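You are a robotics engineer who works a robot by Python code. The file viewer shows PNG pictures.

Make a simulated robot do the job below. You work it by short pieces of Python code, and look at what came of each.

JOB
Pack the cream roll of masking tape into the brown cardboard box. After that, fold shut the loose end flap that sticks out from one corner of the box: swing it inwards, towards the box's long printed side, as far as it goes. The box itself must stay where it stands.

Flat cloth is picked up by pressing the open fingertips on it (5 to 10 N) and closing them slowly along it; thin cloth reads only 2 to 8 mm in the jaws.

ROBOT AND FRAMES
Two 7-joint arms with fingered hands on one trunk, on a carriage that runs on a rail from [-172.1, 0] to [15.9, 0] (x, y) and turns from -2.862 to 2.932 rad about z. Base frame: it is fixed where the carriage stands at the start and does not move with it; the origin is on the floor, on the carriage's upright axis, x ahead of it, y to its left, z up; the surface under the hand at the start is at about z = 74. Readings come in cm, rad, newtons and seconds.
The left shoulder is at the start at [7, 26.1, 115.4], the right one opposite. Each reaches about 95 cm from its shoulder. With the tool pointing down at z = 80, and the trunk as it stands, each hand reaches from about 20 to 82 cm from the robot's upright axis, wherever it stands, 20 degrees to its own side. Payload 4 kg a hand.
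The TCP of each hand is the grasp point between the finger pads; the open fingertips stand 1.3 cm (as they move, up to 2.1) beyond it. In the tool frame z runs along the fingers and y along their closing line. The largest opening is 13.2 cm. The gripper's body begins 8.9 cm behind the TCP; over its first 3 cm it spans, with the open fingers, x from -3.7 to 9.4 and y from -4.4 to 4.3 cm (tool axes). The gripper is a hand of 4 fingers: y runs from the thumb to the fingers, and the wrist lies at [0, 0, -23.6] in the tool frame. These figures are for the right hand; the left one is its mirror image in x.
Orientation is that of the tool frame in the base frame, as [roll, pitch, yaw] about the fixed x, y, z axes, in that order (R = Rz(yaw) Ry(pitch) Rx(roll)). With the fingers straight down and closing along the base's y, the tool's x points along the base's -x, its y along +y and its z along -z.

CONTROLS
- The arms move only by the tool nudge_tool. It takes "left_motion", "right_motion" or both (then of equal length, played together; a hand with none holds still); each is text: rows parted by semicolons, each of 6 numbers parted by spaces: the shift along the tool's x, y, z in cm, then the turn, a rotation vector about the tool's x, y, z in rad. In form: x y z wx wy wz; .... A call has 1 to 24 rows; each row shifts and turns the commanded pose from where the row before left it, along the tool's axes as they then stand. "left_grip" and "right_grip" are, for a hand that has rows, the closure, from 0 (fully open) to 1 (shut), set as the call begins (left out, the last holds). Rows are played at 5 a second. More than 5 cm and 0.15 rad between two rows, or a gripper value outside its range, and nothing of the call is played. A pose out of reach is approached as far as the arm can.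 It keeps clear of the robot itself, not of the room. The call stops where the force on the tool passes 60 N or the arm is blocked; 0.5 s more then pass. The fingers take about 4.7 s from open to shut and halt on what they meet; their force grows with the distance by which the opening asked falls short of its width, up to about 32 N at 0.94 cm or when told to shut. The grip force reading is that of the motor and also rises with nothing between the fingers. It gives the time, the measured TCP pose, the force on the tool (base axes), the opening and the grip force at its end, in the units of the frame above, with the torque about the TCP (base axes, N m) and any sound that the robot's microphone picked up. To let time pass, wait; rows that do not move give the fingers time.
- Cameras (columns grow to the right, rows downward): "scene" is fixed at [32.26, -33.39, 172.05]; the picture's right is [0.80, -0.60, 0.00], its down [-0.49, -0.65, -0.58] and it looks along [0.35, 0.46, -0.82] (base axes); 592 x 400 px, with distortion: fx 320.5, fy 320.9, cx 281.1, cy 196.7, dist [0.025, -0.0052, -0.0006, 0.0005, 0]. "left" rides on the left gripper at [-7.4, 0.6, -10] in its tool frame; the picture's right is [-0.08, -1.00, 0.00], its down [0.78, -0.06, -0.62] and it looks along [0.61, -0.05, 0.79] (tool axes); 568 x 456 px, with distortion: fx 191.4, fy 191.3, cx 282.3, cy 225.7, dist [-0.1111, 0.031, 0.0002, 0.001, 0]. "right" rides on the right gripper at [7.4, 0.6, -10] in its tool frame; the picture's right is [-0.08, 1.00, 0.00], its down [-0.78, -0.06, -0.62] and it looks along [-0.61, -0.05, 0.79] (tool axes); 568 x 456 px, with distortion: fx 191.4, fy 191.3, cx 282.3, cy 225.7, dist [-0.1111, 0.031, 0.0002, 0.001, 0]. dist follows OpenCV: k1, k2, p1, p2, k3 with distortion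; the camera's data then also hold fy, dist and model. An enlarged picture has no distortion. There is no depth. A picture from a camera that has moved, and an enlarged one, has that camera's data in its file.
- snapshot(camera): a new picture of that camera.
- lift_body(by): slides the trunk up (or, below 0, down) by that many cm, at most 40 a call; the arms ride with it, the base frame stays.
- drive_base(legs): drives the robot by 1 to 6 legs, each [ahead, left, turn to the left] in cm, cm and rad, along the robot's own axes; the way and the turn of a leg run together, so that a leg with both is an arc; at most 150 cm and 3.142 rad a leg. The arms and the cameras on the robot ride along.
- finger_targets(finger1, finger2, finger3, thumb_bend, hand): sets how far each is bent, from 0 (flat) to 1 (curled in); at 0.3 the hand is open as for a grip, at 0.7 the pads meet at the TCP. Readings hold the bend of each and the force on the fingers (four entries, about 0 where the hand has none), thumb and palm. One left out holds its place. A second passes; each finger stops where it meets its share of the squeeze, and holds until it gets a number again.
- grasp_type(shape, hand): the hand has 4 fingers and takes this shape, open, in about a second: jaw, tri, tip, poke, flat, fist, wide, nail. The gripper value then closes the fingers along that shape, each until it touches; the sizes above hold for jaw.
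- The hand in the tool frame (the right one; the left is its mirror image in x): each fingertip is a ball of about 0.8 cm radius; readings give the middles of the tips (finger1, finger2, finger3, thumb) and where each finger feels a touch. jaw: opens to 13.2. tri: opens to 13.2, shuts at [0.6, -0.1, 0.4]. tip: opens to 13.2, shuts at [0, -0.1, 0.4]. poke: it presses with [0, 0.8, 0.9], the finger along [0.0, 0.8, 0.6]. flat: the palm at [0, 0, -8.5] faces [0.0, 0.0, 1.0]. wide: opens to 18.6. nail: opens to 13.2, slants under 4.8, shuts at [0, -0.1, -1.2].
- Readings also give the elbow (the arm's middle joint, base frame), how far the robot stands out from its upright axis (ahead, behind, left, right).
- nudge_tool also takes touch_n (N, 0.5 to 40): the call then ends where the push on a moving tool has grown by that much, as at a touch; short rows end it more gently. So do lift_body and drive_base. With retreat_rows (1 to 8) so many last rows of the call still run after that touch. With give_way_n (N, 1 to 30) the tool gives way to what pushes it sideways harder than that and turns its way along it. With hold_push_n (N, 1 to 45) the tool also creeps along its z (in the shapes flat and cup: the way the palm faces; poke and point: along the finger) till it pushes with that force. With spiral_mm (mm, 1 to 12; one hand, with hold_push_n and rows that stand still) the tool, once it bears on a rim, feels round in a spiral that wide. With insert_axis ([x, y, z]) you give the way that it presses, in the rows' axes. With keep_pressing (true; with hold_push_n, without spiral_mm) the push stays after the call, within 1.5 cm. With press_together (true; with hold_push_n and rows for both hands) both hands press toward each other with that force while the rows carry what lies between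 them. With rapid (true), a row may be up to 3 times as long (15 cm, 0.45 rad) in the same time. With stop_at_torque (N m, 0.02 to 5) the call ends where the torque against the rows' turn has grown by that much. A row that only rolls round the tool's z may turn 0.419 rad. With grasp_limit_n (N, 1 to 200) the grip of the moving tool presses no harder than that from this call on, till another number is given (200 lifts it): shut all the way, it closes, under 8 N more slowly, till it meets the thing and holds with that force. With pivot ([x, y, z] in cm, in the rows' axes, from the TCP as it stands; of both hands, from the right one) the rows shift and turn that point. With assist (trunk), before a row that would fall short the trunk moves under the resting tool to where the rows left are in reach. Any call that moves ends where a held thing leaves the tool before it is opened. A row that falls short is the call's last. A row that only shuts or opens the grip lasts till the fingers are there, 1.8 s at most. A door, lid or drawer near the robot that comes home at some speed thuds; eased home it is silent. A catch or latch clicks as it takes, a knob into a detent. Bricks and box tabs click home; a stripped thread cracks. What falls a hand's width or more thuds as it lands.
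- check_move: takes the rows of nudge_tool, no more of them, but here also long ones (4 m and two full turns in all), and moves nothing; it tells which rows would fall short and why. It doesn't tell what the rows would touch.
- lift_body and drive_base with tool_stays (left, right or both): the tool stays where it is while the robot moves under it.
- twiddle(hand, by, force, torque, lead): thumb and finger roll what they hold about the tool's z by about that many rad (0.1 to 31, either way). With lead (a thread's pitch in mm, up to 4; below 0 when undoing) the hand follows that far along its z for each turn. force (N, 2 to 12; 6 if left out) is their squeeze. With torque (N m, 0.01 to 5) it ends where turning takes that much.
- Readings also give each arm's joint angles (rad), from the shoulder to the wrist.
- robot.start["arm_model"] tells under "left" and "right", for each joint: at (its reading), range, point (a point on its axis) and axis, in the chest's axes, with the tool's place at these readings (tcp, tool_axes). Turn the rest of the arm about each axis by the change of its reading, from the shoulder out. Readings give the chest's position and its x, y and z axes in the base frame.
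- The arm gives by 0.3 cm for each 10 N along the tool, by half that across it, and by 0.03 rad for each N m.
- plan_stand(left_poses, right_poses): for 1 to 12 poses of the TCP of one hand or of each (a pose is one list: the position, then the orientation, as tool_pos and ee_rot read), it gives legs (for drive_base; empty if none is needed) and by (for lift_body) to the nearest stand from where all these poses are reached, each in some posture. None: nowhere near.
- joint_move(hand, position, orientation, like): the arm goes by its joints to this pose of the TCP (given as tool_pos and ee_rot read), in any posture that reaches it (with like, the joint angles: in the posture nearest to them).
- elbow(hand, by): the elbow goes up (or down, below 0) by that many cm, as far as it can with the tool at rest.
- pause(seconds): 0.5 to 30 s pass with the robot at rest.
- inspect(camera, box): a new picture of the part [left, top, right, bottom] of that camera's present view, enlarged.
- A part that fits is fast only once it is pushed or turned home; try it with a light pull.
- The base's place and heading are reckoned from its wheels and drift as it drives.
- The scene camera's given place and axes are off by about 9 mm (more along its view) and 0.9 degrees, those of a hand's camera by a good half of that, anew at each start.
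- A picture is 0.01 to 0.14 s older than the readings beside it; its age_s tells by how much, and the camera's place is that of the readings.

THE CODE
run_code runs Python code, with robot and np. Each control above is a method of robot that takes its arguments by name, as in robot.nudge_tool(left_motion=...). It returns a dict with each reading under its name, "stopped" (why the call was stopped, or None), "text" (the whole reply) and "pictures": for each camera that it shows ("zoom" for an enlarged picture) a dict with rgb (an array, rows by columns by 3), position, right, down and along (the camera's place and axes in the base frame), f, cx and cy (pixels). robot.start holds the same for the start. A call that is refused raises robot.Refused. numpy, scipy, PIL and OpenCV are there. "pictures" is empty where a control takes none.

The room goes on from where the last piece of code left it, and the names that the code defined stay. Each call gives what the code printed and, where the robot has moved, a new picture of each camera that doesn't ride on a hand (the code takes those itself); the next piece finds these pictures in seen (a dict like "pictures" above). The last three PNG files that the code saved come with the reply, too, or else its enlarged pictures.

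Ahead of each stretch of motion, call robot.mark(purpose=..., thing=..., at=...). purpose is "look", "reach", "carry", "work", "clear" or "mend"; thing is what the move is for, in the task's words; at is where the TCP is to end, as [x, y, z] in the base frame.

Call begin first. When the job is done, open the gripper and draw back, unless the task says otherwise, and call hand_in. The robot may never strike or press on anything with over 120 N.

Request:
begin()

```text
The code runs in /workdir/runs/start0.
time: 0.0
left_tool_pos: [57.46, 34.63, 122.55]
left_ee_rot: [-3.14, -0.001, -3.139]
left_ft_force: [-0.2, 0.4, 0.3]
left_torque: [-0.01, 0.0, 0.0]
left_grip_width: 13.17
left_finger_force: 0.1
left_shape: jaw
left_bend: [0.3, 0.3, 0.3, 0.3]
left_finger forces: [0.0, 0.1, 0.0, 0.0, 0.1, 0.0]
left_fingertips: [[-2.33, 7.47, 0.43], [0.04, 7.4, 0.57], [2.32, 7.38, 0.43], [0.0, -7.63, 0.42]]
left_joint angles: [2.159, 0.754, -1.693, 1.121, -1.297, 2.011, -1.169]
left_elbow: [31.63, 49.22, 131.21]
right_tool_pos: [59.46, -18.91, 118.91]
right_ee_rot: [3.141, 0.001, 3.14]
right_ft_force: [-0.8, 0.6, 0.8]
right_torque: [-0.02, 0.01, 0.03]
right_grip_width: 13.2
right_finger_force: 0.1
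right_shape: jaw
right_bend: [0.3, 0.3, 0.3, 0.3]
right_finger forces: [0.0, 0.0, 0.1, 0.0, 0.0, 0.0]
right_fingertips: [[2.28, 7.44, 0.55], [0.04, 7.36, 0.51], [-2.27, 7.44, 0.43], [-0.05, -7.43, 0.36]]
right_joint angles: [2.032, 0.496, -1.599, 1.133, -1.274, 1.913, 2.253]
right_elbow: [37.76, -41.19, 130.59]
trunk travel left (down, up): [-63.1, 30.9]
robot x, y, heading: [0.22, -0.01, -0.003]
stands out: [68.9, 193.1, 56.3, 48.2]
chest position: [-0.09, 0.03, 115.41]
chest axes: [[1.0, 0.0, 0.0], [0.0, 1.0, 0.0], [0.0, 0.0, 1.0]]
at 0 s; pictures: scene
```

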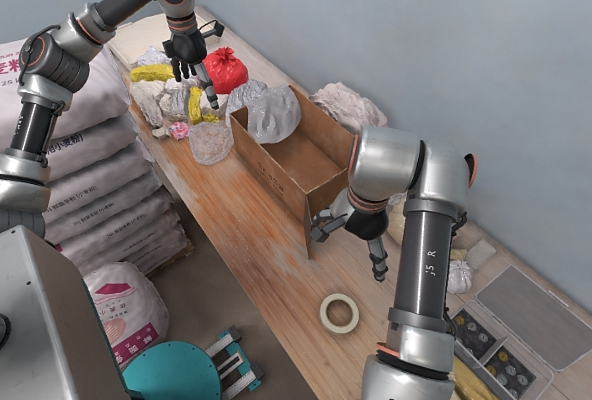

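```python
from PIL import Image
print(robot.start.keys())
r=robot.inspect(camera="scene", box=[200,60,400,280])
print(r['text'])
Image.fromarray(r['pictures']['zoom']['rgb']).save('z1.png')
for c in ['left','right']:
    r=robot.snapshot(camera=c)
    p=r['pictures'][c]
    print({k:v for k,v in p.items() if k!='rgb'})
    Image.fromarray(p['rgb']).resize((1136,912),Image.LANCZOS).save(c+'.png')
```

```text
dict_keys(['stopped', 'text', 'time', 'left_tool_pos', 'left_ee_rot', 'left_ft_force', 'left_torque', 'left_grip_width', 'left_finger_force', 'left_shape', 'left_bend', 'left_finger forces', 'left_fingertips', 'left_joint angles', 'left_elbow', 'right_tool_pos', 'right_ee_rot', 'right_ft_force', 'right_torque', 'right_grip_width', 'right_finger_force', 'right_shape', 'right_bend', 'right_finger forces', 'right_fingertips', 'right_joint angles', 'right_elbow', 'trunk travel left (down, up)', 'robot x, y, heading', 'stands out', 'chest position', 'chest axes', 'pictures', 'arm_model'])
1.82 times; it has an f, cx and cy of its own
{'position': array([ 64.79,  35.17, 132.45]), 'right': array([ 7.890e-02, -9.969e-01,  1.000e-04]), 'down': array([-0.7833, -0.0619,  0.6184]), 'along': array([-0.6165, -0.0488, -0.7858]), 'f': 191.4, 'cx': 282.3, 'cy': 225.7, 'fy': 191.3, 'dist': array([-0.1111,  0.031 ,  0.0002,  0.001 ,  0.    ]), 'model': 'radial', 'age_s': 0.031}
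{'position': array([ 52.11, -18.4 , 128.8 ]), 'right': array([7.77e-02, 9.97e-01, 7.00e-04]), 'down': array([ 0.7849, -0.0615,  0.6166]), 'along': array([ 0.6148, -0.0473, -0.7873]), 'f': 191.4, 'cx': 282.3, 'cy': 225.7, 'fy': 191.3, 'dist': array([-0.1111,  0.031 ,  0.0002,  0.001 ,  0.    ]), 'model': 'radial', 'age_s': 0.017}
at 0 s; pictures: z1.png, left.png, right.png
```

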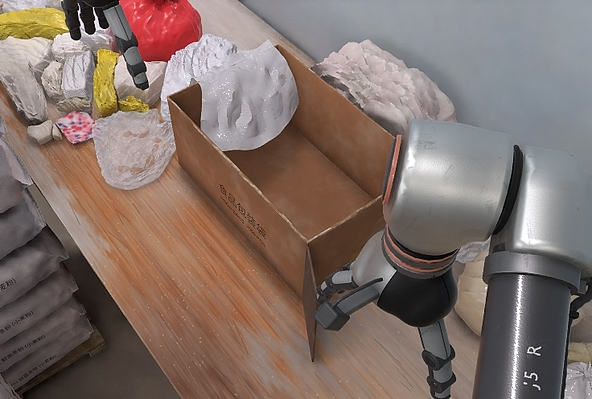

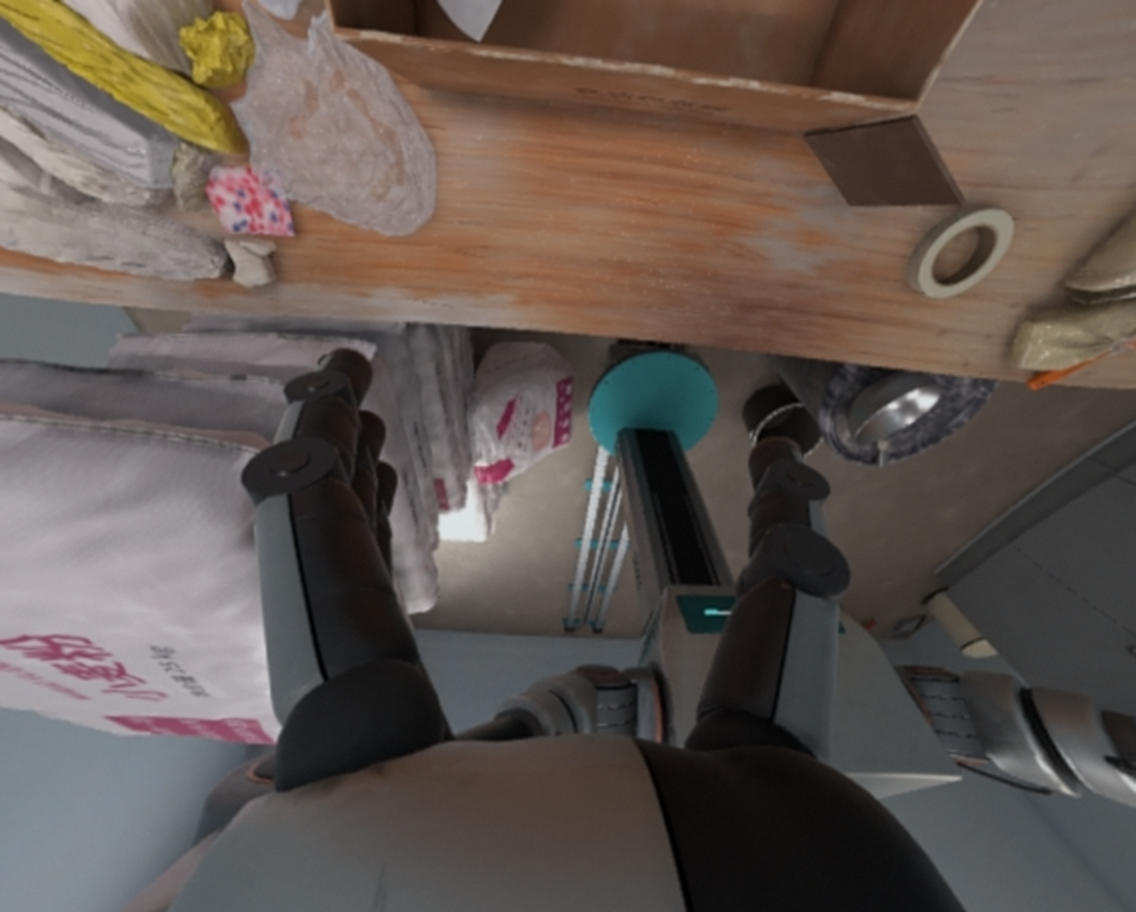

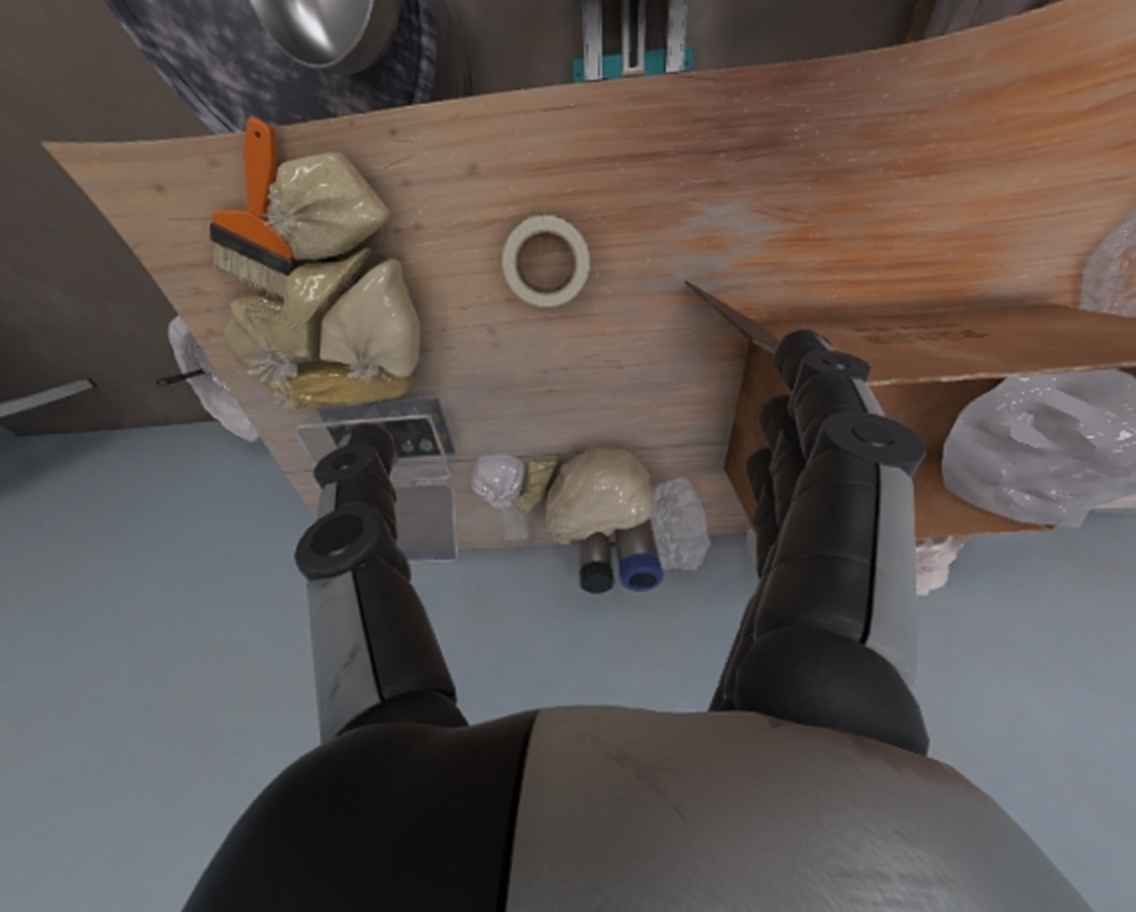

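```python
import cv2
from scipy.spatial.transform import Rotation as Rot
def ray(p,u,v):
    K=np.array([[p['f'],0,p['cx']],[0,p.get('fy',p['f']),p['cy']],[0,0,1.]])
    d=p.get('dist',None)
    if d is not None:
        xy=cv2.undistortPointsIter(np.array([[[u,v]]],float),K,np.array(d,float),None,None,(cv2.TERM_CRITERIA_COUNT|cv2.TERM_CRITERIA_EPS,100,1e-9))[0,0]
    else: xy=[(u-p['cx'])/p['f'],(v-p['cy'])/p.get('fy',p['f'])]
    w=xy[0]*np.array(p['right'])+xy[1]*np.array(p['down'])+np.array(p['along'])
    return np.array(p['position'],float), w/np.linalg.norm(w)
def onz(p,u,v,z):
    o,w=ray(p,u,v); return o+w*(z-o[2])/w[2]
def tri(*rays):
    A=np.zeros((3,3));b=np.zeros(3)
    for o,w in rays:
        M=np.eye(3)-np.outer(w,w);A+=M;b+=M@o
    x=np.linalg.solve(A,b)
    return x,[float(np.linalg.norm((np.eye(3)-np.outer(w,w))@(x-o))) for o,w in rays]
def proj(p,X):
    X=np.atleast_2d(X)-np.array(p['position'])
    c=np.stack([X@np.array(p['right']),X@np.array(p['down']),X@np.array(p['along'])],1)
    K=np.array([[p['f'],0,p['cx']],[0,p.get('fy',p['f']),p['cy']],[0,0,1.]])
    d=p.get('dist',None)
    return cv2.projectPoints(c,np.zeros(3),np.zeros(3),K,None if d is None else np.array(d,float))[0][:,0]
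def zoom(cam,box,name,scale=2):
    p=robot.inspect(camera=cam,box=box)['pictures']['zoom']
    im=Image.fromarray(p['rgb']); im.resize((im.width*scale,im.height*scale),Image.LANCZOS).save(name)
    print(name,p['rgb'].shape,p['f'],p['cx'],p['cy'])
    return p
np.set_printoptions(precision=2,suppress=True)
S0=robot.snapshot(camera='scene')['pictures']['scene']
L0=robot.snapshot(camera='left')['pictures']['left']
R0=robot.snapshot(camera='right')['pictures']['right']
zs=zoom('scene',[240,170,400,345],'zs.png')
zl=zoom('left',[380,10,530,160],'zl.png')
zr=zoom('right',[240,80,420,230],'zr.png')
```

```text
zs.png (399, 592, 3) 734.4 207.3 61.0
zl.png (453, 568, 3) 507.0 -211.6 634.4
zr.png (453, 568, 3) 525.3 138.5 440.7
at 0 s; pictures: zs.png, zl.png, zr.png
```

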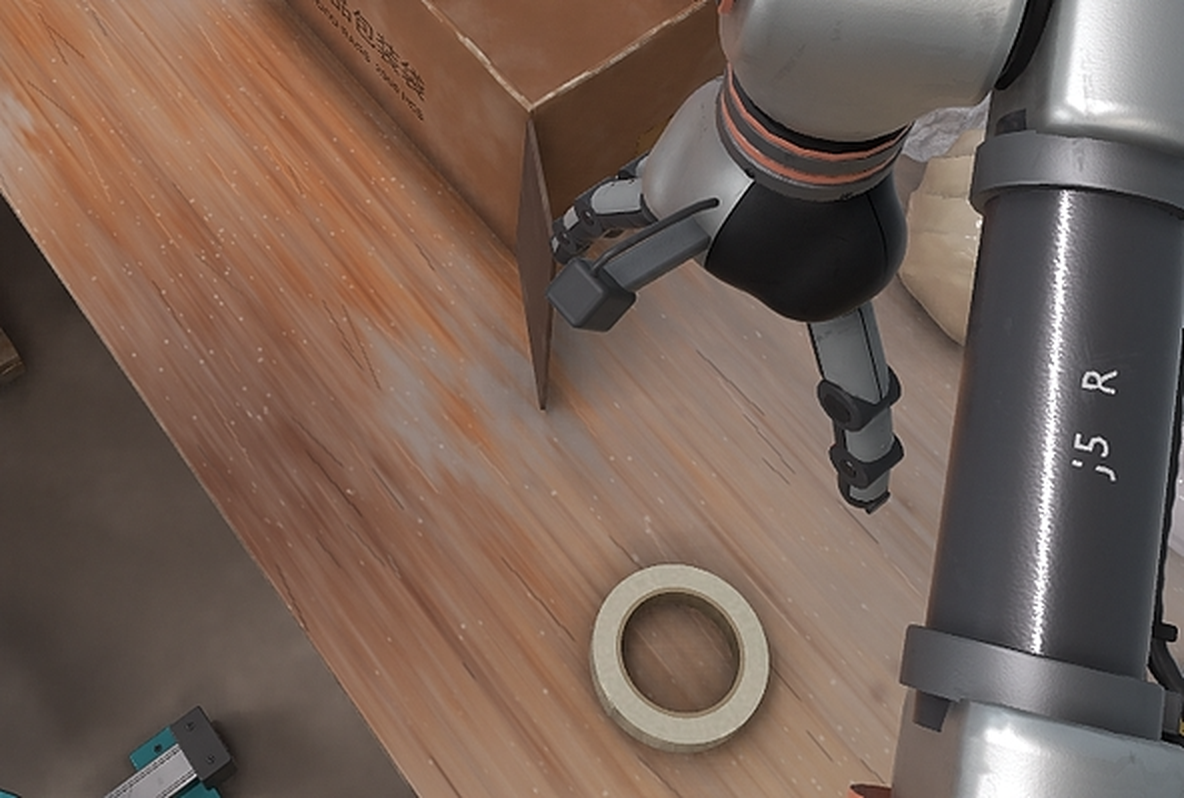

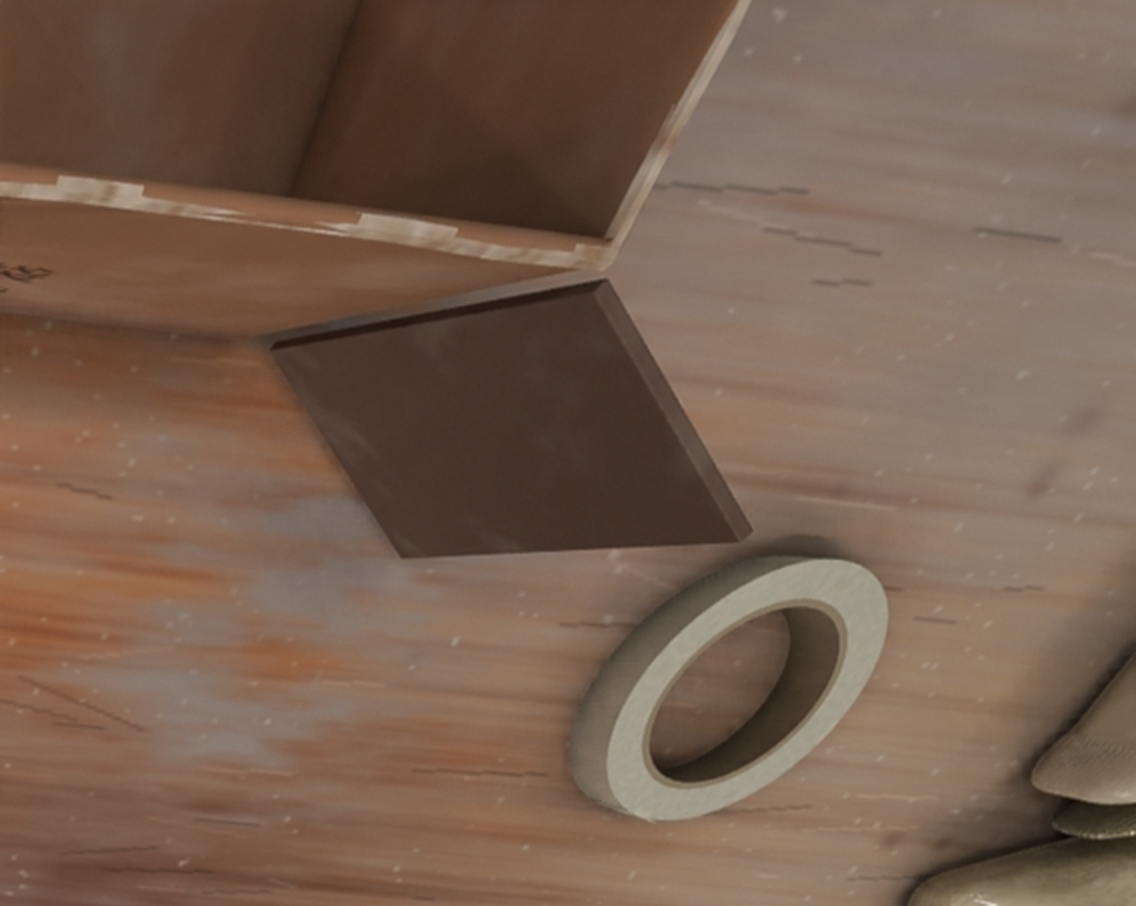

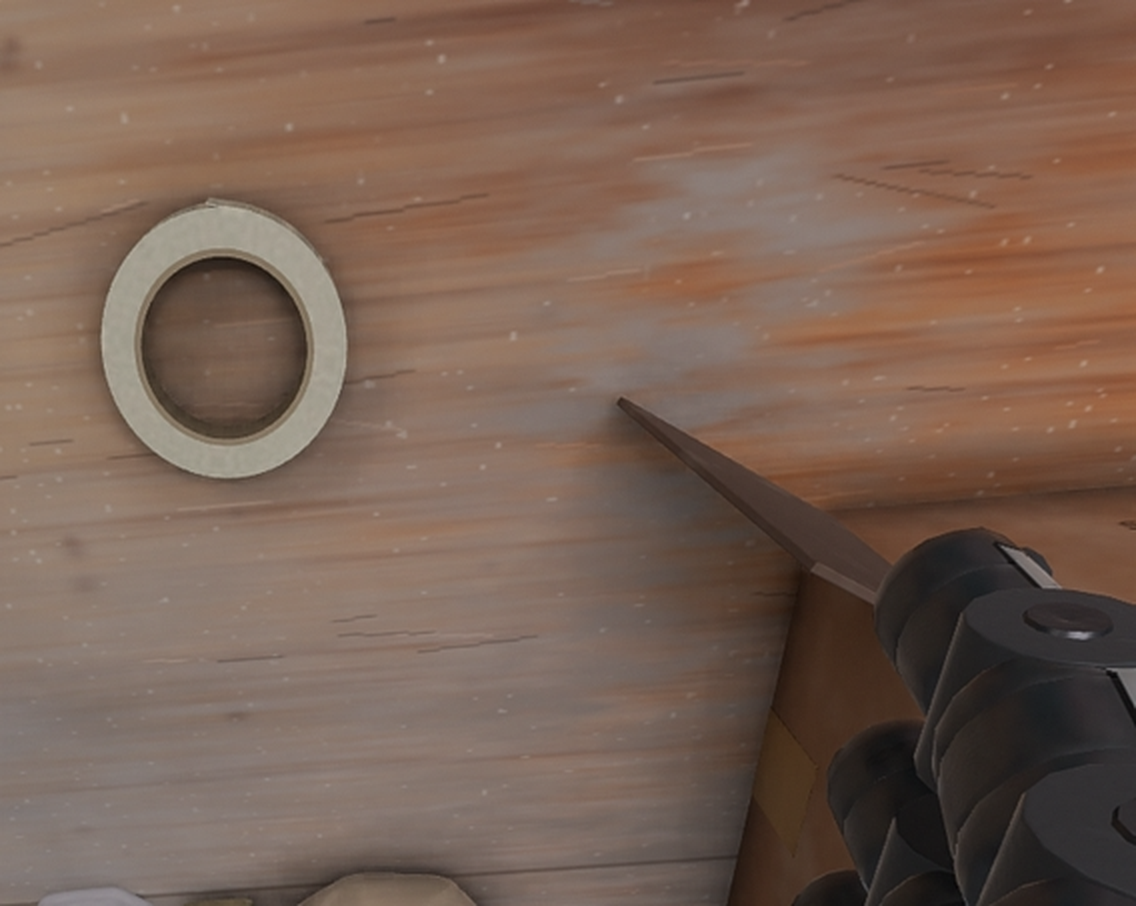

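```python
def r2(p,U,V,s=2): return ray(p,(U+.5)/s-.5,(V+.5)/s-.5)
def z2(p,U,V,z,s=2): return onz(p,(U+.5)/s-.5,(V+.5)/s-.5,z)
print('tape top centre',tri(r2(zs,681,653),r2(zl,745,692),r2(zr,224,345)))
print('flap free bottom',tri(r2(zs,543,408),r2(zl,405,557),r2(zr,620,401)))
print('flap free top',tri(r2(zs,553,268),r2(zl,746,537),r2(zr,814,567)))
print('flap free top LR',tri(r2(zl,746,537),r2(zr,814,567)))
print('flap hinge top',tri(r2(zs,530,122),r2(zl,602,283)))
print('flap hinge bot',tri(r2(zs,517,258),r2(zl,274,346)))
print('box corner top',tri(r2(zs,531,108),r2(zl,608,262)))
print('table scratch', tri(r2(zs,380,387),r2(zl,146,729),r2(zr,835,175)))
print('table spot', tri(r2(zs,647,522),r2(zl,612,556),r2(zr,403,433)))
for U,V in [(102,340),(347,345),(235,478),(215,205)]: print(z2(zr,U,V,76.5))
for U,V in [(592,655),(770,655),(675,564),(688,744)]: print(z2(zs,U,V,76.5))
zs2=zoom('scene',[220,75,370,205],'zs2.png')
zl2=zoom('left',[150,0,500,120],'zl2.png')
zr2=zoom('right',[350,130,568,300],'zr2.png')
```

```text
tape top centre (array([ 61.49, -22.14,  76.4 ]), [0.6428931341893105, 0.6311506351831269, 0.8165699032912797])
flap free bottom (array([65.53, -3.59, 75.22]), [0.7374578062847652, 0.8794705430991746, 0.7765211270679906])
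flap free top (array([66.47, -1.89, 93.22]), [1.0896637941938305, 0.4772443074432241, 1.220830634249365])
flap free top LR (array([66.56, -1.12, 93.97]), [0.5515456955611904, 0.551545695561197])
flap hinge top (array([71.62,  6.51, 92.82]), [0.4164827756989998, 0.41648277569900133])
flap hinge bot (array([71.59,  6.29, 75.3 ]), [0.4259421147759323, 0.42594211477593336])
box corner top (array([72.01,  7.03, 93.42]), [0.49413635512443355, 0.49413635512444626])
table scratch (array([57.46,  4.93, 74.35]), [0.6565181578671866, 0.7877617137035229, 0.5483732260501152])
table spot (array([ 66.33, -13.93,  74.16]), [0.7797664186352729, 0.8427341909652462, 0.9845524880370597])
[ 61.43 -27.02  76.5 ]
[ 62.49 -16.02  76.5 ]
[ 67.93 -21.67  76.5 ]
[ 56.72 -21.36  76.5 ]
[ 56.92 -19.47  76.5 ]
[ 65.9 -26.3  76.5]
[ 65.1  -18.38  76.5 ]
[ 58.1  -27.04  76.5 ]
zs2.png (399, 592, 3) 988.9 253.3 373.3
zl2.png (453, 568, 3) 280.3 215.5 443.5
zr2.png (453, 568, 3) 452.9 -162.4 254.9
at 0 s; pictures: zs2.png, zl2.png, zr2.png
```

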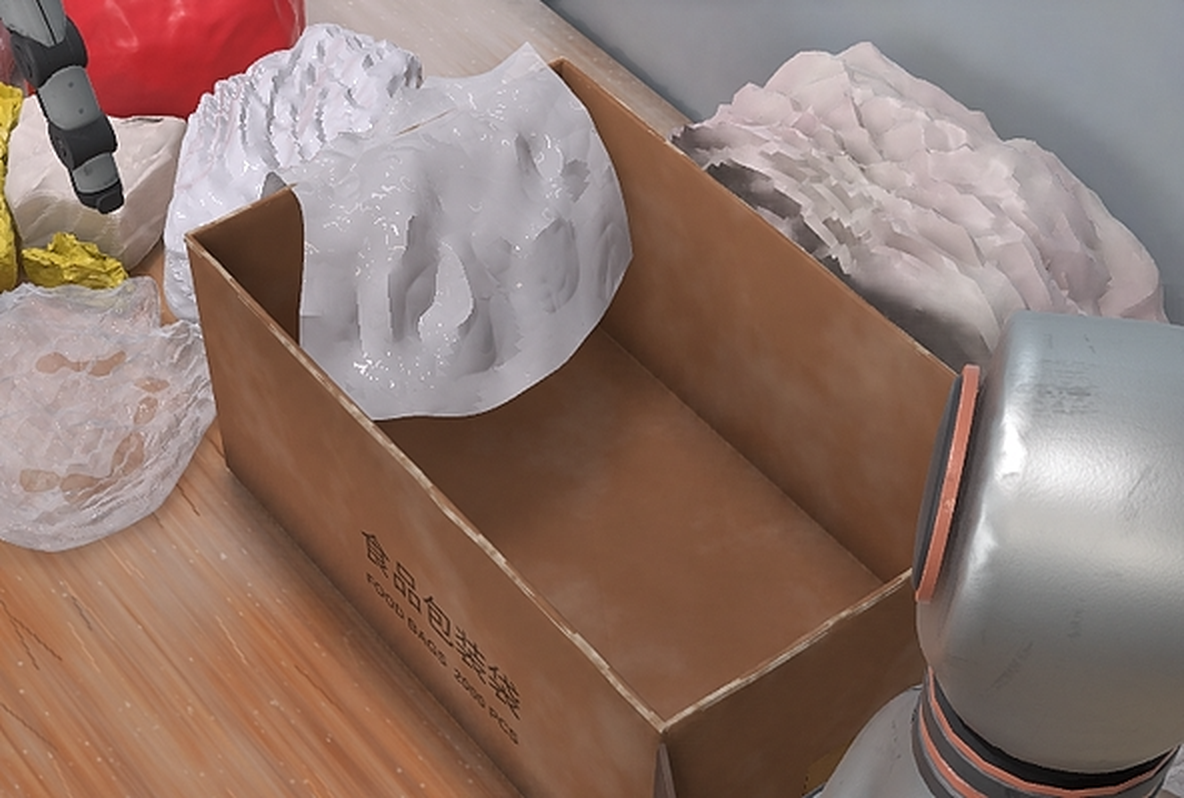

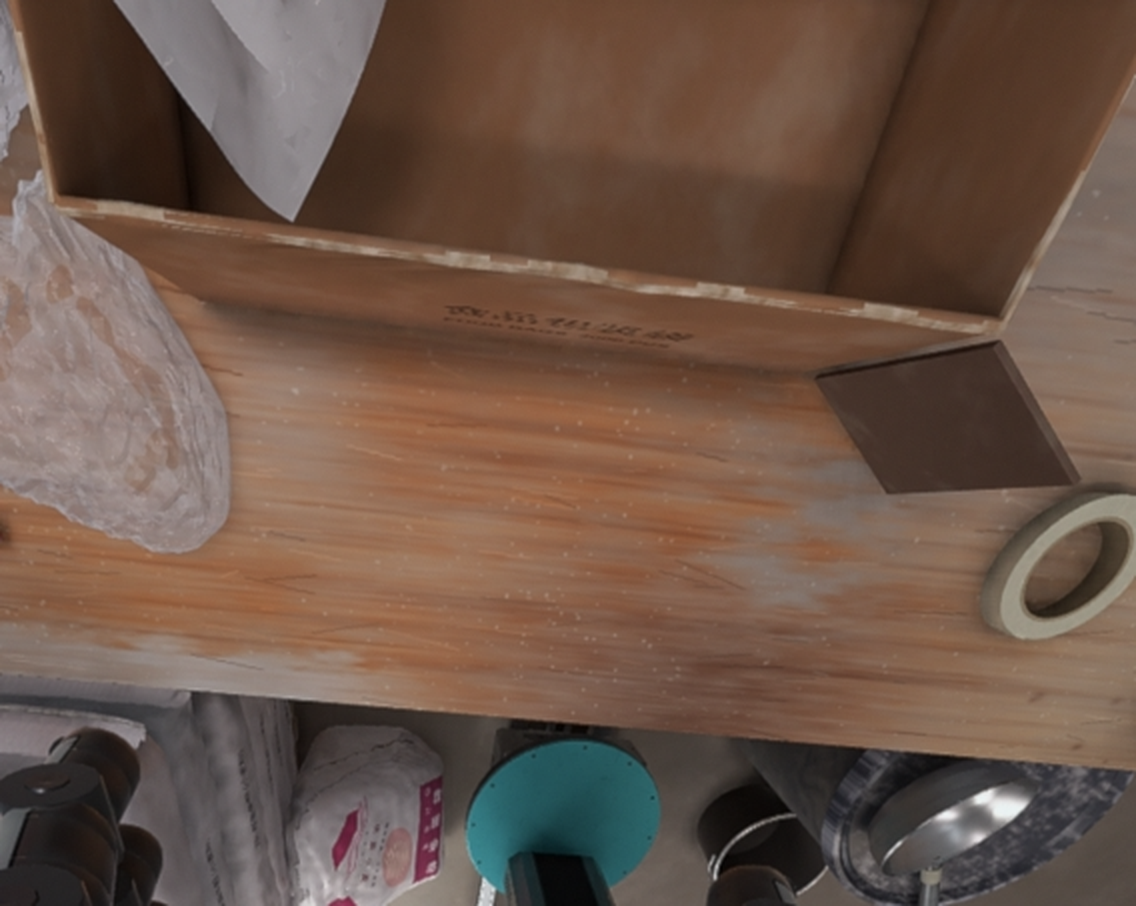

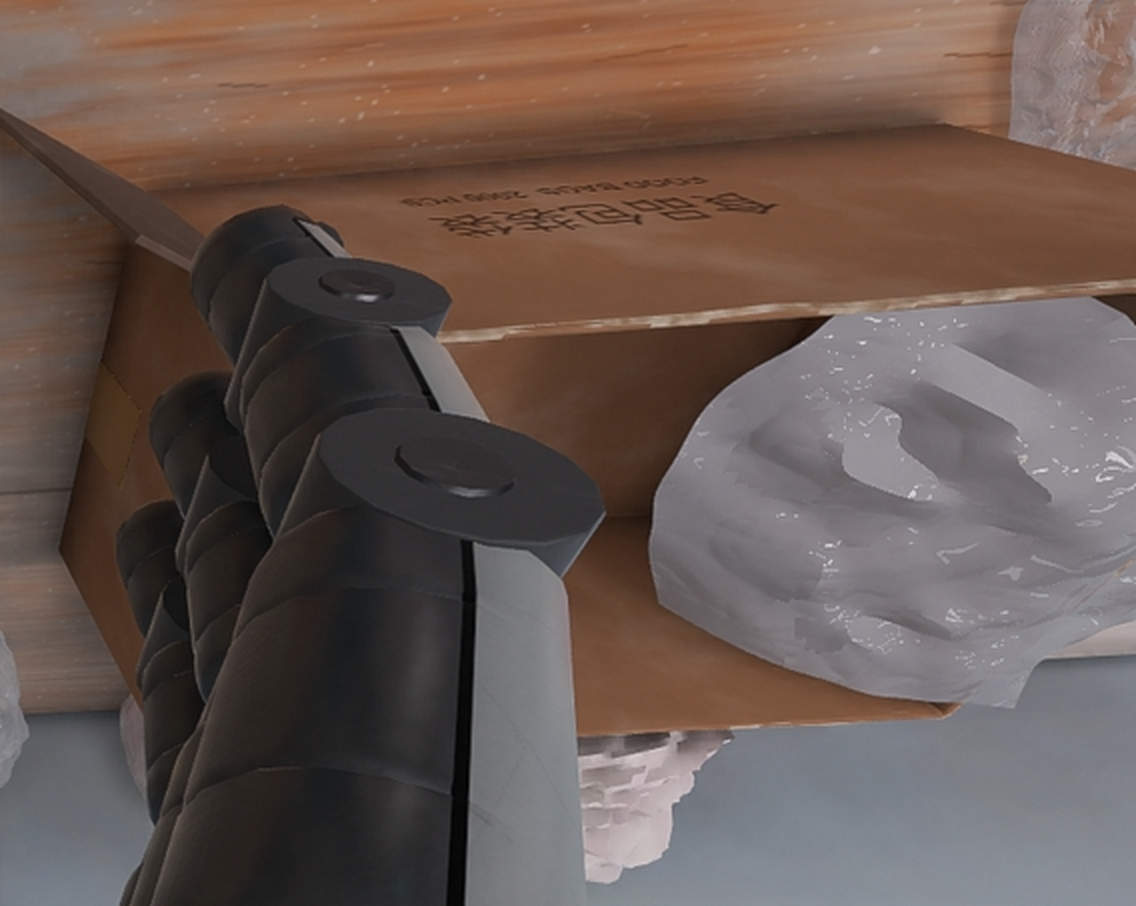

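```python
print('near right top',tri(r2(zs2,663,729),r2(zl2,1000,327)))
print('near left top',tri(r2(zs2,187,237),r2(zl2,54,203)))
print('near left bot',tri(r2(zs2,228,467),r2(zl2,205,301),r2(zr2,943,124)))
print('far left top',tri(r2(zs2,562,60),r2(zr2,950,713)))
print('far right bot',z2(zr2,60,550,74.3))
print('far rim', z2(zs2,955,375,93.5), z2(zr2,580,735,93.5))
print('right rim', z2(zs2,910,574,93.5), z2(zl2,1134,75,93.5))
print('bag tip near',tri(r2(zs2,340,412),r2(zl2,292,220)))
print('bag tip far',tri(r2(zs2,632,258),r2(zr2,659,603)))
for uv in [(480,414),(560,368),(600,320)]: print('bag edge',z2(zs2,*uv,88),z2(zs2,*uv,92))
print('floor far line',z2(zs2,605,330,74.8),z2(zs2,880,582,74.8))
print('floor right line',z2(zl2,830,290,74.8),z2(zl2,930,5,74.8))
print('table edge',z2(zl2,300,700,74.2),z2(zl2,1000,757,74.2))
import json
print(robot.start['arm_model'])
```

```text
near right top (array([72.11,  7.07, 93.22]), [0.4406744097823708, 0.44067440978234707])
near left top (array([72.8 , 52.83, 92.71]), [0.6984680893104938, 0.698468089310505])
near left bot (array([72.12, 51.5 , 74.95]), [1.0124260134575367, 0.6624536033961349, 0.4026336941380107])
far left top (array([97.66, 48.25, 96.63]), [0.7349751398489746, 0.7349751398489792])
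far right bot [101.03   8.35  74.3 ]
far rim [101.1   15.76  93.5 ] [101.53  33.57  93.5 ]
right rim [88.95  6.76 93.5 ] [79.09  7.19 93.5 ]
bag tip near (array([75.72, 43.37, 83.43]), [1.4958295948011922, 1.4958295948012088])
bag tip far (array([95.83, 38.37, 88.84]), [0.5875998558549906, 0.5875998558550001])
bag edge [81.32 33.82 88.  ] [78.98 30.62 92.  ]
bag edge [87.44 33.99 88.  ] [84.82 30.78 92.  ]
bag edge [91.96 35.78 88.  ] [89.12 32.48 92.  ]
floor far line [100.98  45.63  74.8 ] [100.46  16.99  74.8 ]
floor right line [75.74  7.58 74.8 ] [87.29  7.71 74.8 ]
table edge [42.9  47.24 74.2 ] [ 42.6  -30.33  74.2 ]
{'left': {'at': [2.15967, 0.75381, -1.69262, 1.12033, -1.29748, 2.00992, -1.1685], 'range': [[-1.15192, 2.96706], [-0.40143, 2.56563], [-2.56563, 2.56563], [0.03491, 2.51327], [-2.86234, 2.86234], [-2.00713, 2.00713], [-3.00197, 3.00197]], 'point': [[7.0, 18.79, 0.0], [7.0, 26.1, 0.0], [13.78, 33.75, 4.53], [31.57, 49.34, 15.96], [41.23, 48.52, 21.22], [57.42, 34.62, 30.77], [57.42, 34.61, 25.27]], 'axis': [[0.0, -1.0, 0.0], [-0.5555, 0.0, 0.8315], [-0.6062, -0.6844, -0.405], [0.4822, 0.0886, -0.8716], [-0.8333, 0.3534, -0.4251], [0.3905, 0.9206, -0.0001], [0.0001, 0.0, 1.0]], 'slides': [False, False, False, False, False, False, False], 'tcp': [57.42, 34.61, 7.13], 'tool_axes': [[-1.0, -0.0012, 0.0001], [-0.0012, 1.0, 0.0], [-0.0001, 0.0, -1.0]]}, 'right': {'at': [2.03226, 0.49655, -1.59785, 1.1322, -1.27479, 1.91358, 2.25305], 'range': [[-1.15192, 2.96706], [-0.40143, 2.56563], [-2.56563, 2.56563], [0.03491, 2.51327], [-2.86234, 2.86234], [-2.00713, 2.00713], [-3.00197, 3.00197]], 'point': [[7.0, -18.8, 0.0], [7.0, -26.11, 0.0], [15.8, -31.43, 4.38], [37.71, -41.1, 15.17], [47.09, -37.35, 19.59], [59.44, -18.98, 27.15], [59.44, -18.98, 21.65]], 'axis':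 [[0.0, -1.0, 0.0], [0.4453, 0.0, -0.8954], [0.7873, -0.4764, 0.3915], [-0.4336, 0.0238, 0.9008], [0.7312, 0.5935, 0.3363], [-0.6302, 0.7765, 0.0], [0.0001, 0.0001, -1.0]], 'slides': [False, False, False, False, False, False, False], 'tcp': [59.44, -18.98, 3.51], 'tool_axes': [[-1.0, 0.0005, -0.0001], [0.0005, 1.0, 0.0001], [0.0001, 0.0001, -1.0]]}}
at 0 s; pictures: none, as the robot has not moved
```

```python
st=robot.start
def Rm(e): return Rot.from_euler('xyz',e).as_matrix()
Rr=Rm(st['right_ee_rot']); Pr=np.array(st['right_tool_pos'])
def tool_on_x(p,U,V,x,Rr,Pr):
    o,w=r2(p,U,V); o=Rr.T@(o-Pr); w=Rr.T@w
    return o+w*(x-o[0])/w[0]
for U,V,x in [(335,540,1.1),(343,462,1.0),(365,448,0),(872,437,3.4),(835,365,3.3),(803,358,2.3)]:
    print(tool_on_x(R0,U,V,x,Rr,Pr))
print(proj(R0,Pr+np.array(st['right_fingertips'])@Rr.T)*2)
def Rdown(yaw): return Rot.from_euler('z',yaw).as_matrix()@np.diag([-1.,1,-1])
def pose(p,R): return list(map(float,p))+list(map(float,Rot.from_matrix(R).as_euler('xyz')))
print(robot.plan_stand(right_poses=[pose([85,21,77],Rdown(0.4)),pose([85,21,100],Rdown(0.4))])['text'])
print(robot.plan_stand(right_poses=[pose([62,-17,76.3],Rdown(0.0)),pose([62,-17,100],Rdown(0.0))])['text'])
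zs3=zoom('scene',[0,20,220,300],'zs3.png')
zl3=zoom('left',[0,130,300,400],'zl3.png')
```

```text
[ 1.1  -5.19 -4.62]
[ 1.   -6.48 -1.61]
[ 0.   -7.09  0.43]
[ 3.4   5.43 -4.94]
[ 3.3   6.47 -2.05]
[2.3  7.25 0.44]
[[806.56 356.34]
 [785.54 419.06]
 [771.62 472.39]
 [355.43 450.42]]
legs: [[15.0, 0.0, 0.0], [0.0, 0.0, 1.047]]
by: 0.0
legs: []
by: 0.0
zs3.png (399, 592, 3) 460.2 438.4 251.1
zl3.png (453, 568, 3) 291.9 504.0 157.7
at 0 s; pictures: scene, zs3.png, zl3.png
```

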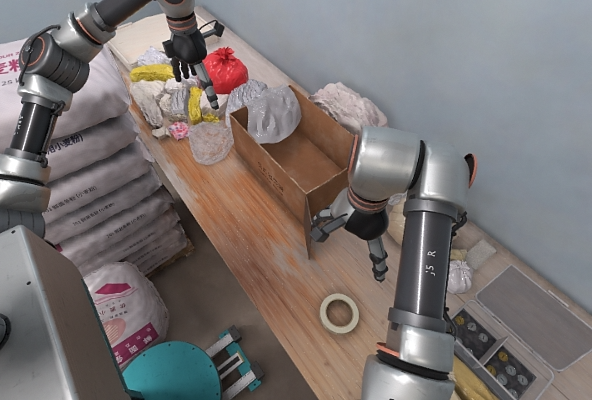

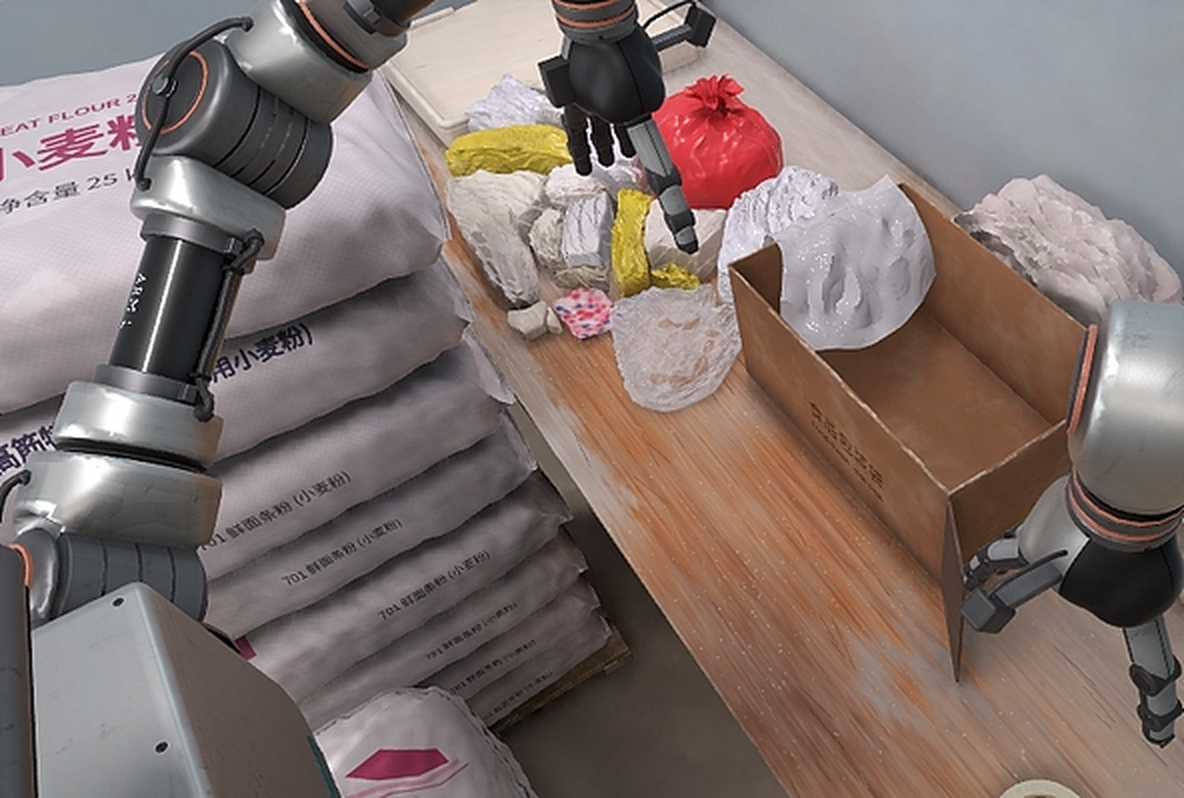

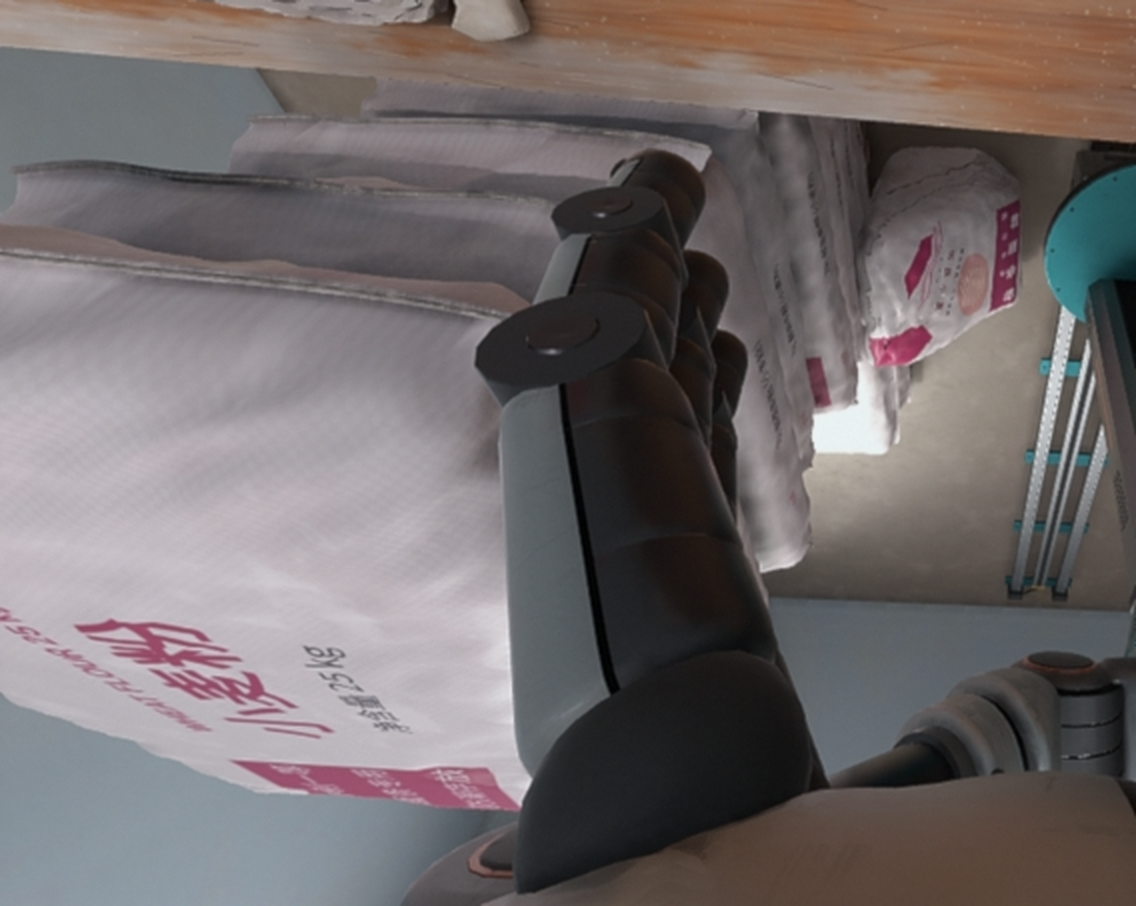

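```python
print('25',tri(r2(zs3,100,197),r2(zl3,335,686)))
print('mai',tri(r2(zs3,72,133),r2(zl3,235,682)))
print('corner3',tri(r2(zs3,512,402),r2(zl3,710,150)),tri(r2(zs3,512,402),r2(zl3,757,113)))
AM=st['arm_model']
def fk(hand,q):
    m=AM[hand]; R=np.eye(3); t=np.zeros(3); pts=[]
    for i in range(7):
        p=np.array(m['point'][i]); a=np.array(m['axis'][i]); a=a/np.linalg.norm(a)
        pts.append(R@p+t)
        Ri=Rot.from_rotvec(a*(q[i]-m['at'][i])).as_matrix()
        t=R@(p-Ri@p)+t; R=R@Ri
    return R@np.array(m['tcp'])+t, R@np.array(m['tool_axes']).T, np.array(pts)
from scipy.optimize import least_squares
def ik(hand,P,R,base,q0):
    bx,th,zc=base; Rb=Rot.from_euler('z',th).as_matrix(); c=np.array([bx,0,zc])
    Pc=Rb.T@(np.array(P)-c); Rc=Rb.T@R
    rg=np.array(AM[hand]['range']); q0=np.clip(q0,rg[:,0]+.011,rg[:,1]-.011)
    def f(q):
        p,r,_=fk(hand,q)
        return np.r_[p-Pc,30*Rot.from_matrix(r@Rc.T).as_rotvec(),0.3*(q-q0)]
    s=least_squares(f,q0,bounds=(rg[:,0]+.01,rg[:,1]-.01))
    pts=fk(hand,s.x)[2]@Rb.T+c
    return s.x,np.linalg.norm(s.fun[:6]),pts
qr=np.array(st['right_joint angles']); ql=np.array(st['left_joint angles'])
pts=np.array(AM['right']['point']); print(np.linalg.norm(pts[3]-pts[1]),np.linalg.norm(pts[5]-pts[3]))
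for th in [0.3,0.4,0.5,0.6,0.7]:
    for P in [[84,20,76.5],[84,20,100]]:
        q,e,pp=ik('right',P,Rdown(0.5),(15.5,th,115.4),qr); print(th,P,q,round(e,2),pp[3])
    Rb=Rot.from_euler('z',th).as_matrix(); print('  left',(fk('left',ql)[2][[1,3,5]]@Rb.T+[15.5,0,115.4]).ravel())
```

```text
25 (array([ 17.82,  75.76, 115.93]), [1.3983495835871, 1.398349583587109])
mai (array([ 18.31,  82.58, 117.37]), [0.2177006143483208, 0.21770061434830495])
corner3 (array([42.29, 59.98, 81.33]), [0.7138180736087629, 0.7138180736087822]) (array([43.84, 57.1 , 81.39]), [1.905417289855773, 1.905417289855763])
37.388943552874025 33.241656095928796
0.3 [84, 20, 76.5] [ 1.35 -0.24 -1.78  0.07 -1.42  1.34  1.69] 0.13 [ 59.42  -1.5  107.04]
0.3 [84, 20, 100] [ 1.72 -0.12 -1.72  0.34 -1.37  1.65  1.83] 0.02 [ 62.42  -5.08 120.29]
  left [ 14.47  27.   115.4   31.08  56.47 131.34  60.14  50.04 146.12]
0.4 [84, 20, 76.5] [ 1.4   0.07 -1.77  0.52 -1.47  1.31  1.93] 0.01 [ 65.7   -6.52 108.26]
0.4 [84, 20, 100] [ 1.73  0.12 -1.7   0.64 -1.39  1.63  1.99] 0.01 [ 66.69  -8.24 120.99]
  left [ 11.78  26.77 115.4   25.37  57.75 131.34  54.92  54.25 146.12]
0.5 [84, 20, 76.5] [ 1.41  0.27 -1.77  0.76 -1.5   1.29  2.06] 0.0 [ 69.27  -8.44 108.96]
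0.5 [84, 20, 100] [ 1.74  0.32 -1.7   0.85 -1.4   1.63  2.1 ] 0.0 [ 69.82  -9.95 121.26]
  left [  9.13  26.26 115.4   19.55  58.44 131.34  49.31  57.91 146.12]
0.6 [84, 20, 76.5] [ 1.42  0.46 -1.77  0.93 -1.52  1.28  2.15] 0.0 [ 72.06  -9.52 109.59]
0.6 [84, 20, 100] [ 1.76  0.5  -1.7   1.01 -1.41  1.63  2.18] 0.0 [ 72.34 -11.02 121.34]
  left [  6.54  25.49 115.4   13.7   58.56 131.34  43.36  61.   146.12]
0.7 [84, 20, 76.5] [ 1.43  0.63 -1.78  1.08 -1.53  1.26  2.22] 0.0 [ 74.32 -10.11 110.26]
0.7 [84, 20, 100] [ 1.77  0.67 -1.71  1.15 -1.42  1.63  2.25] 0.0 [ 74.41 -11.71 121.27]
  left [  4.04  24.47 115.4    7.86  58.08 131.34  37.13  63.48 146.12]
at 0 s; pictures: none, as the robot has not moved
```

```python
from scipy.spatial.transform import Slerp
last=st
def cur(h='right'): return np.array(last[h+'_tool_pos'],float),Rm(last[h+'_ee_rot'])
def rows(poses,start=None):
    P,R=start if start is not None else cur(); out=[]
    for P2,R2 in poses:
        d=R.T@(np.array(P2)-P); w=Rot.from_matrix(R.T@R2).as_rotvec()
        out.append(' '.join('%.4f'%v for v in np.r_[d,w])); P,R=np.array(P2,float),R2
    return '; '.join(out)
def ease(n,k=1.0):
    t=np.arange(1,n+1)/n; return k*(3*t**2-2*t**3)+(1-k)*t
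def line(P2,R2,n,k=1.0,start=None):
    P,R=start if start is not None else cur(); sl=Slerp([0,1],Rot.from_matrix([R,R2]))
    return [(P+(np.array(P2)-P)*s,sl(min(s,1)).as_matrix()) for s in ease(n,k)]
def show(r):
    for k in ['stopped','time','right_tool_pos','right_ee_rot','right_ft_force','right_torque','right_grip_width','right_finger_force','right_finger forces','right_fingertips','right_joint angles','right_elbow','robot x, y, heading','chest position']:
        print(k,r.get(k))
    for k in r:
        if k not in st and k!='pictures': print('EXTRA',k,r[k])
def go(poses,**kw):
    global last
    last=robot.nudge_tool(right_motion=rows(poses),**kw); show(last); return last
def snap(c,name=None):
    p=robot.snapshot(camera=c)['pictures'][c]; im=Image.fromarray(p['rgb'])
    im.resize((im.width*2,im.height*2),Image.LANCZOS).save(name or c+'.png'); return p
ps=line([62.1,-17.0,83],Rdown(0),14)
print(robot.check_move(right_motion=rows(ps))['text'])
robot.mark(purpose="reach",thing="cream roll of masking tape",at=[62.1,-17.0,76.6])
go(ps,right_grip=0.62)
R1=snap('right')
zr4=zoom('right',[170,90,370,250],'zr4.png')
```

```text
every row is in reach
right fingertips at the last pose, as now bent (base frame): [[59.7, -9.7, 82.5], [62.0, -9.7, 82.5], [64.3, -9.7, 82.5], [62.1, -24.6, 82.6]]
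stopped None
time 3.2
right_tool_pos [62.14, -17.25, 82.95]
right_ee_rot [3.141, 0.001, 3.14]
right_ft_force [0.2, 1.1, 0.1]
right_torque [-0.03, -0.04, -0.01]
right_grip_width 5.01
right_finger_force 0.0
right_finger forces [0.0, 0.0, 0.1, 0.1, 0.0, 0.0]
right_fingertips [[2.24, 3.33, 0.47], [-0.03, 3.36, 0.43], [-2.29, 3.3, 0.45], [0.04, -3.47, 0.31]]
right_joint angles [1.552, 0.513, -1.799, 1.276, -1.517, 1.34, 2.33]
right_elbow [40.74, -41.64, 113.94]
robot x, y, heading [0.22, -0.01, -0.003]
chest position [-0.08, 0.04, 115.4]
EXTRA right joints allow a turn about the tool's z of [0.698, -5.236]
zr4.png (453, 568, 3) 500.4 321.0 387.0
at 3 s; pictures: scene, right.png, zr4.png
```

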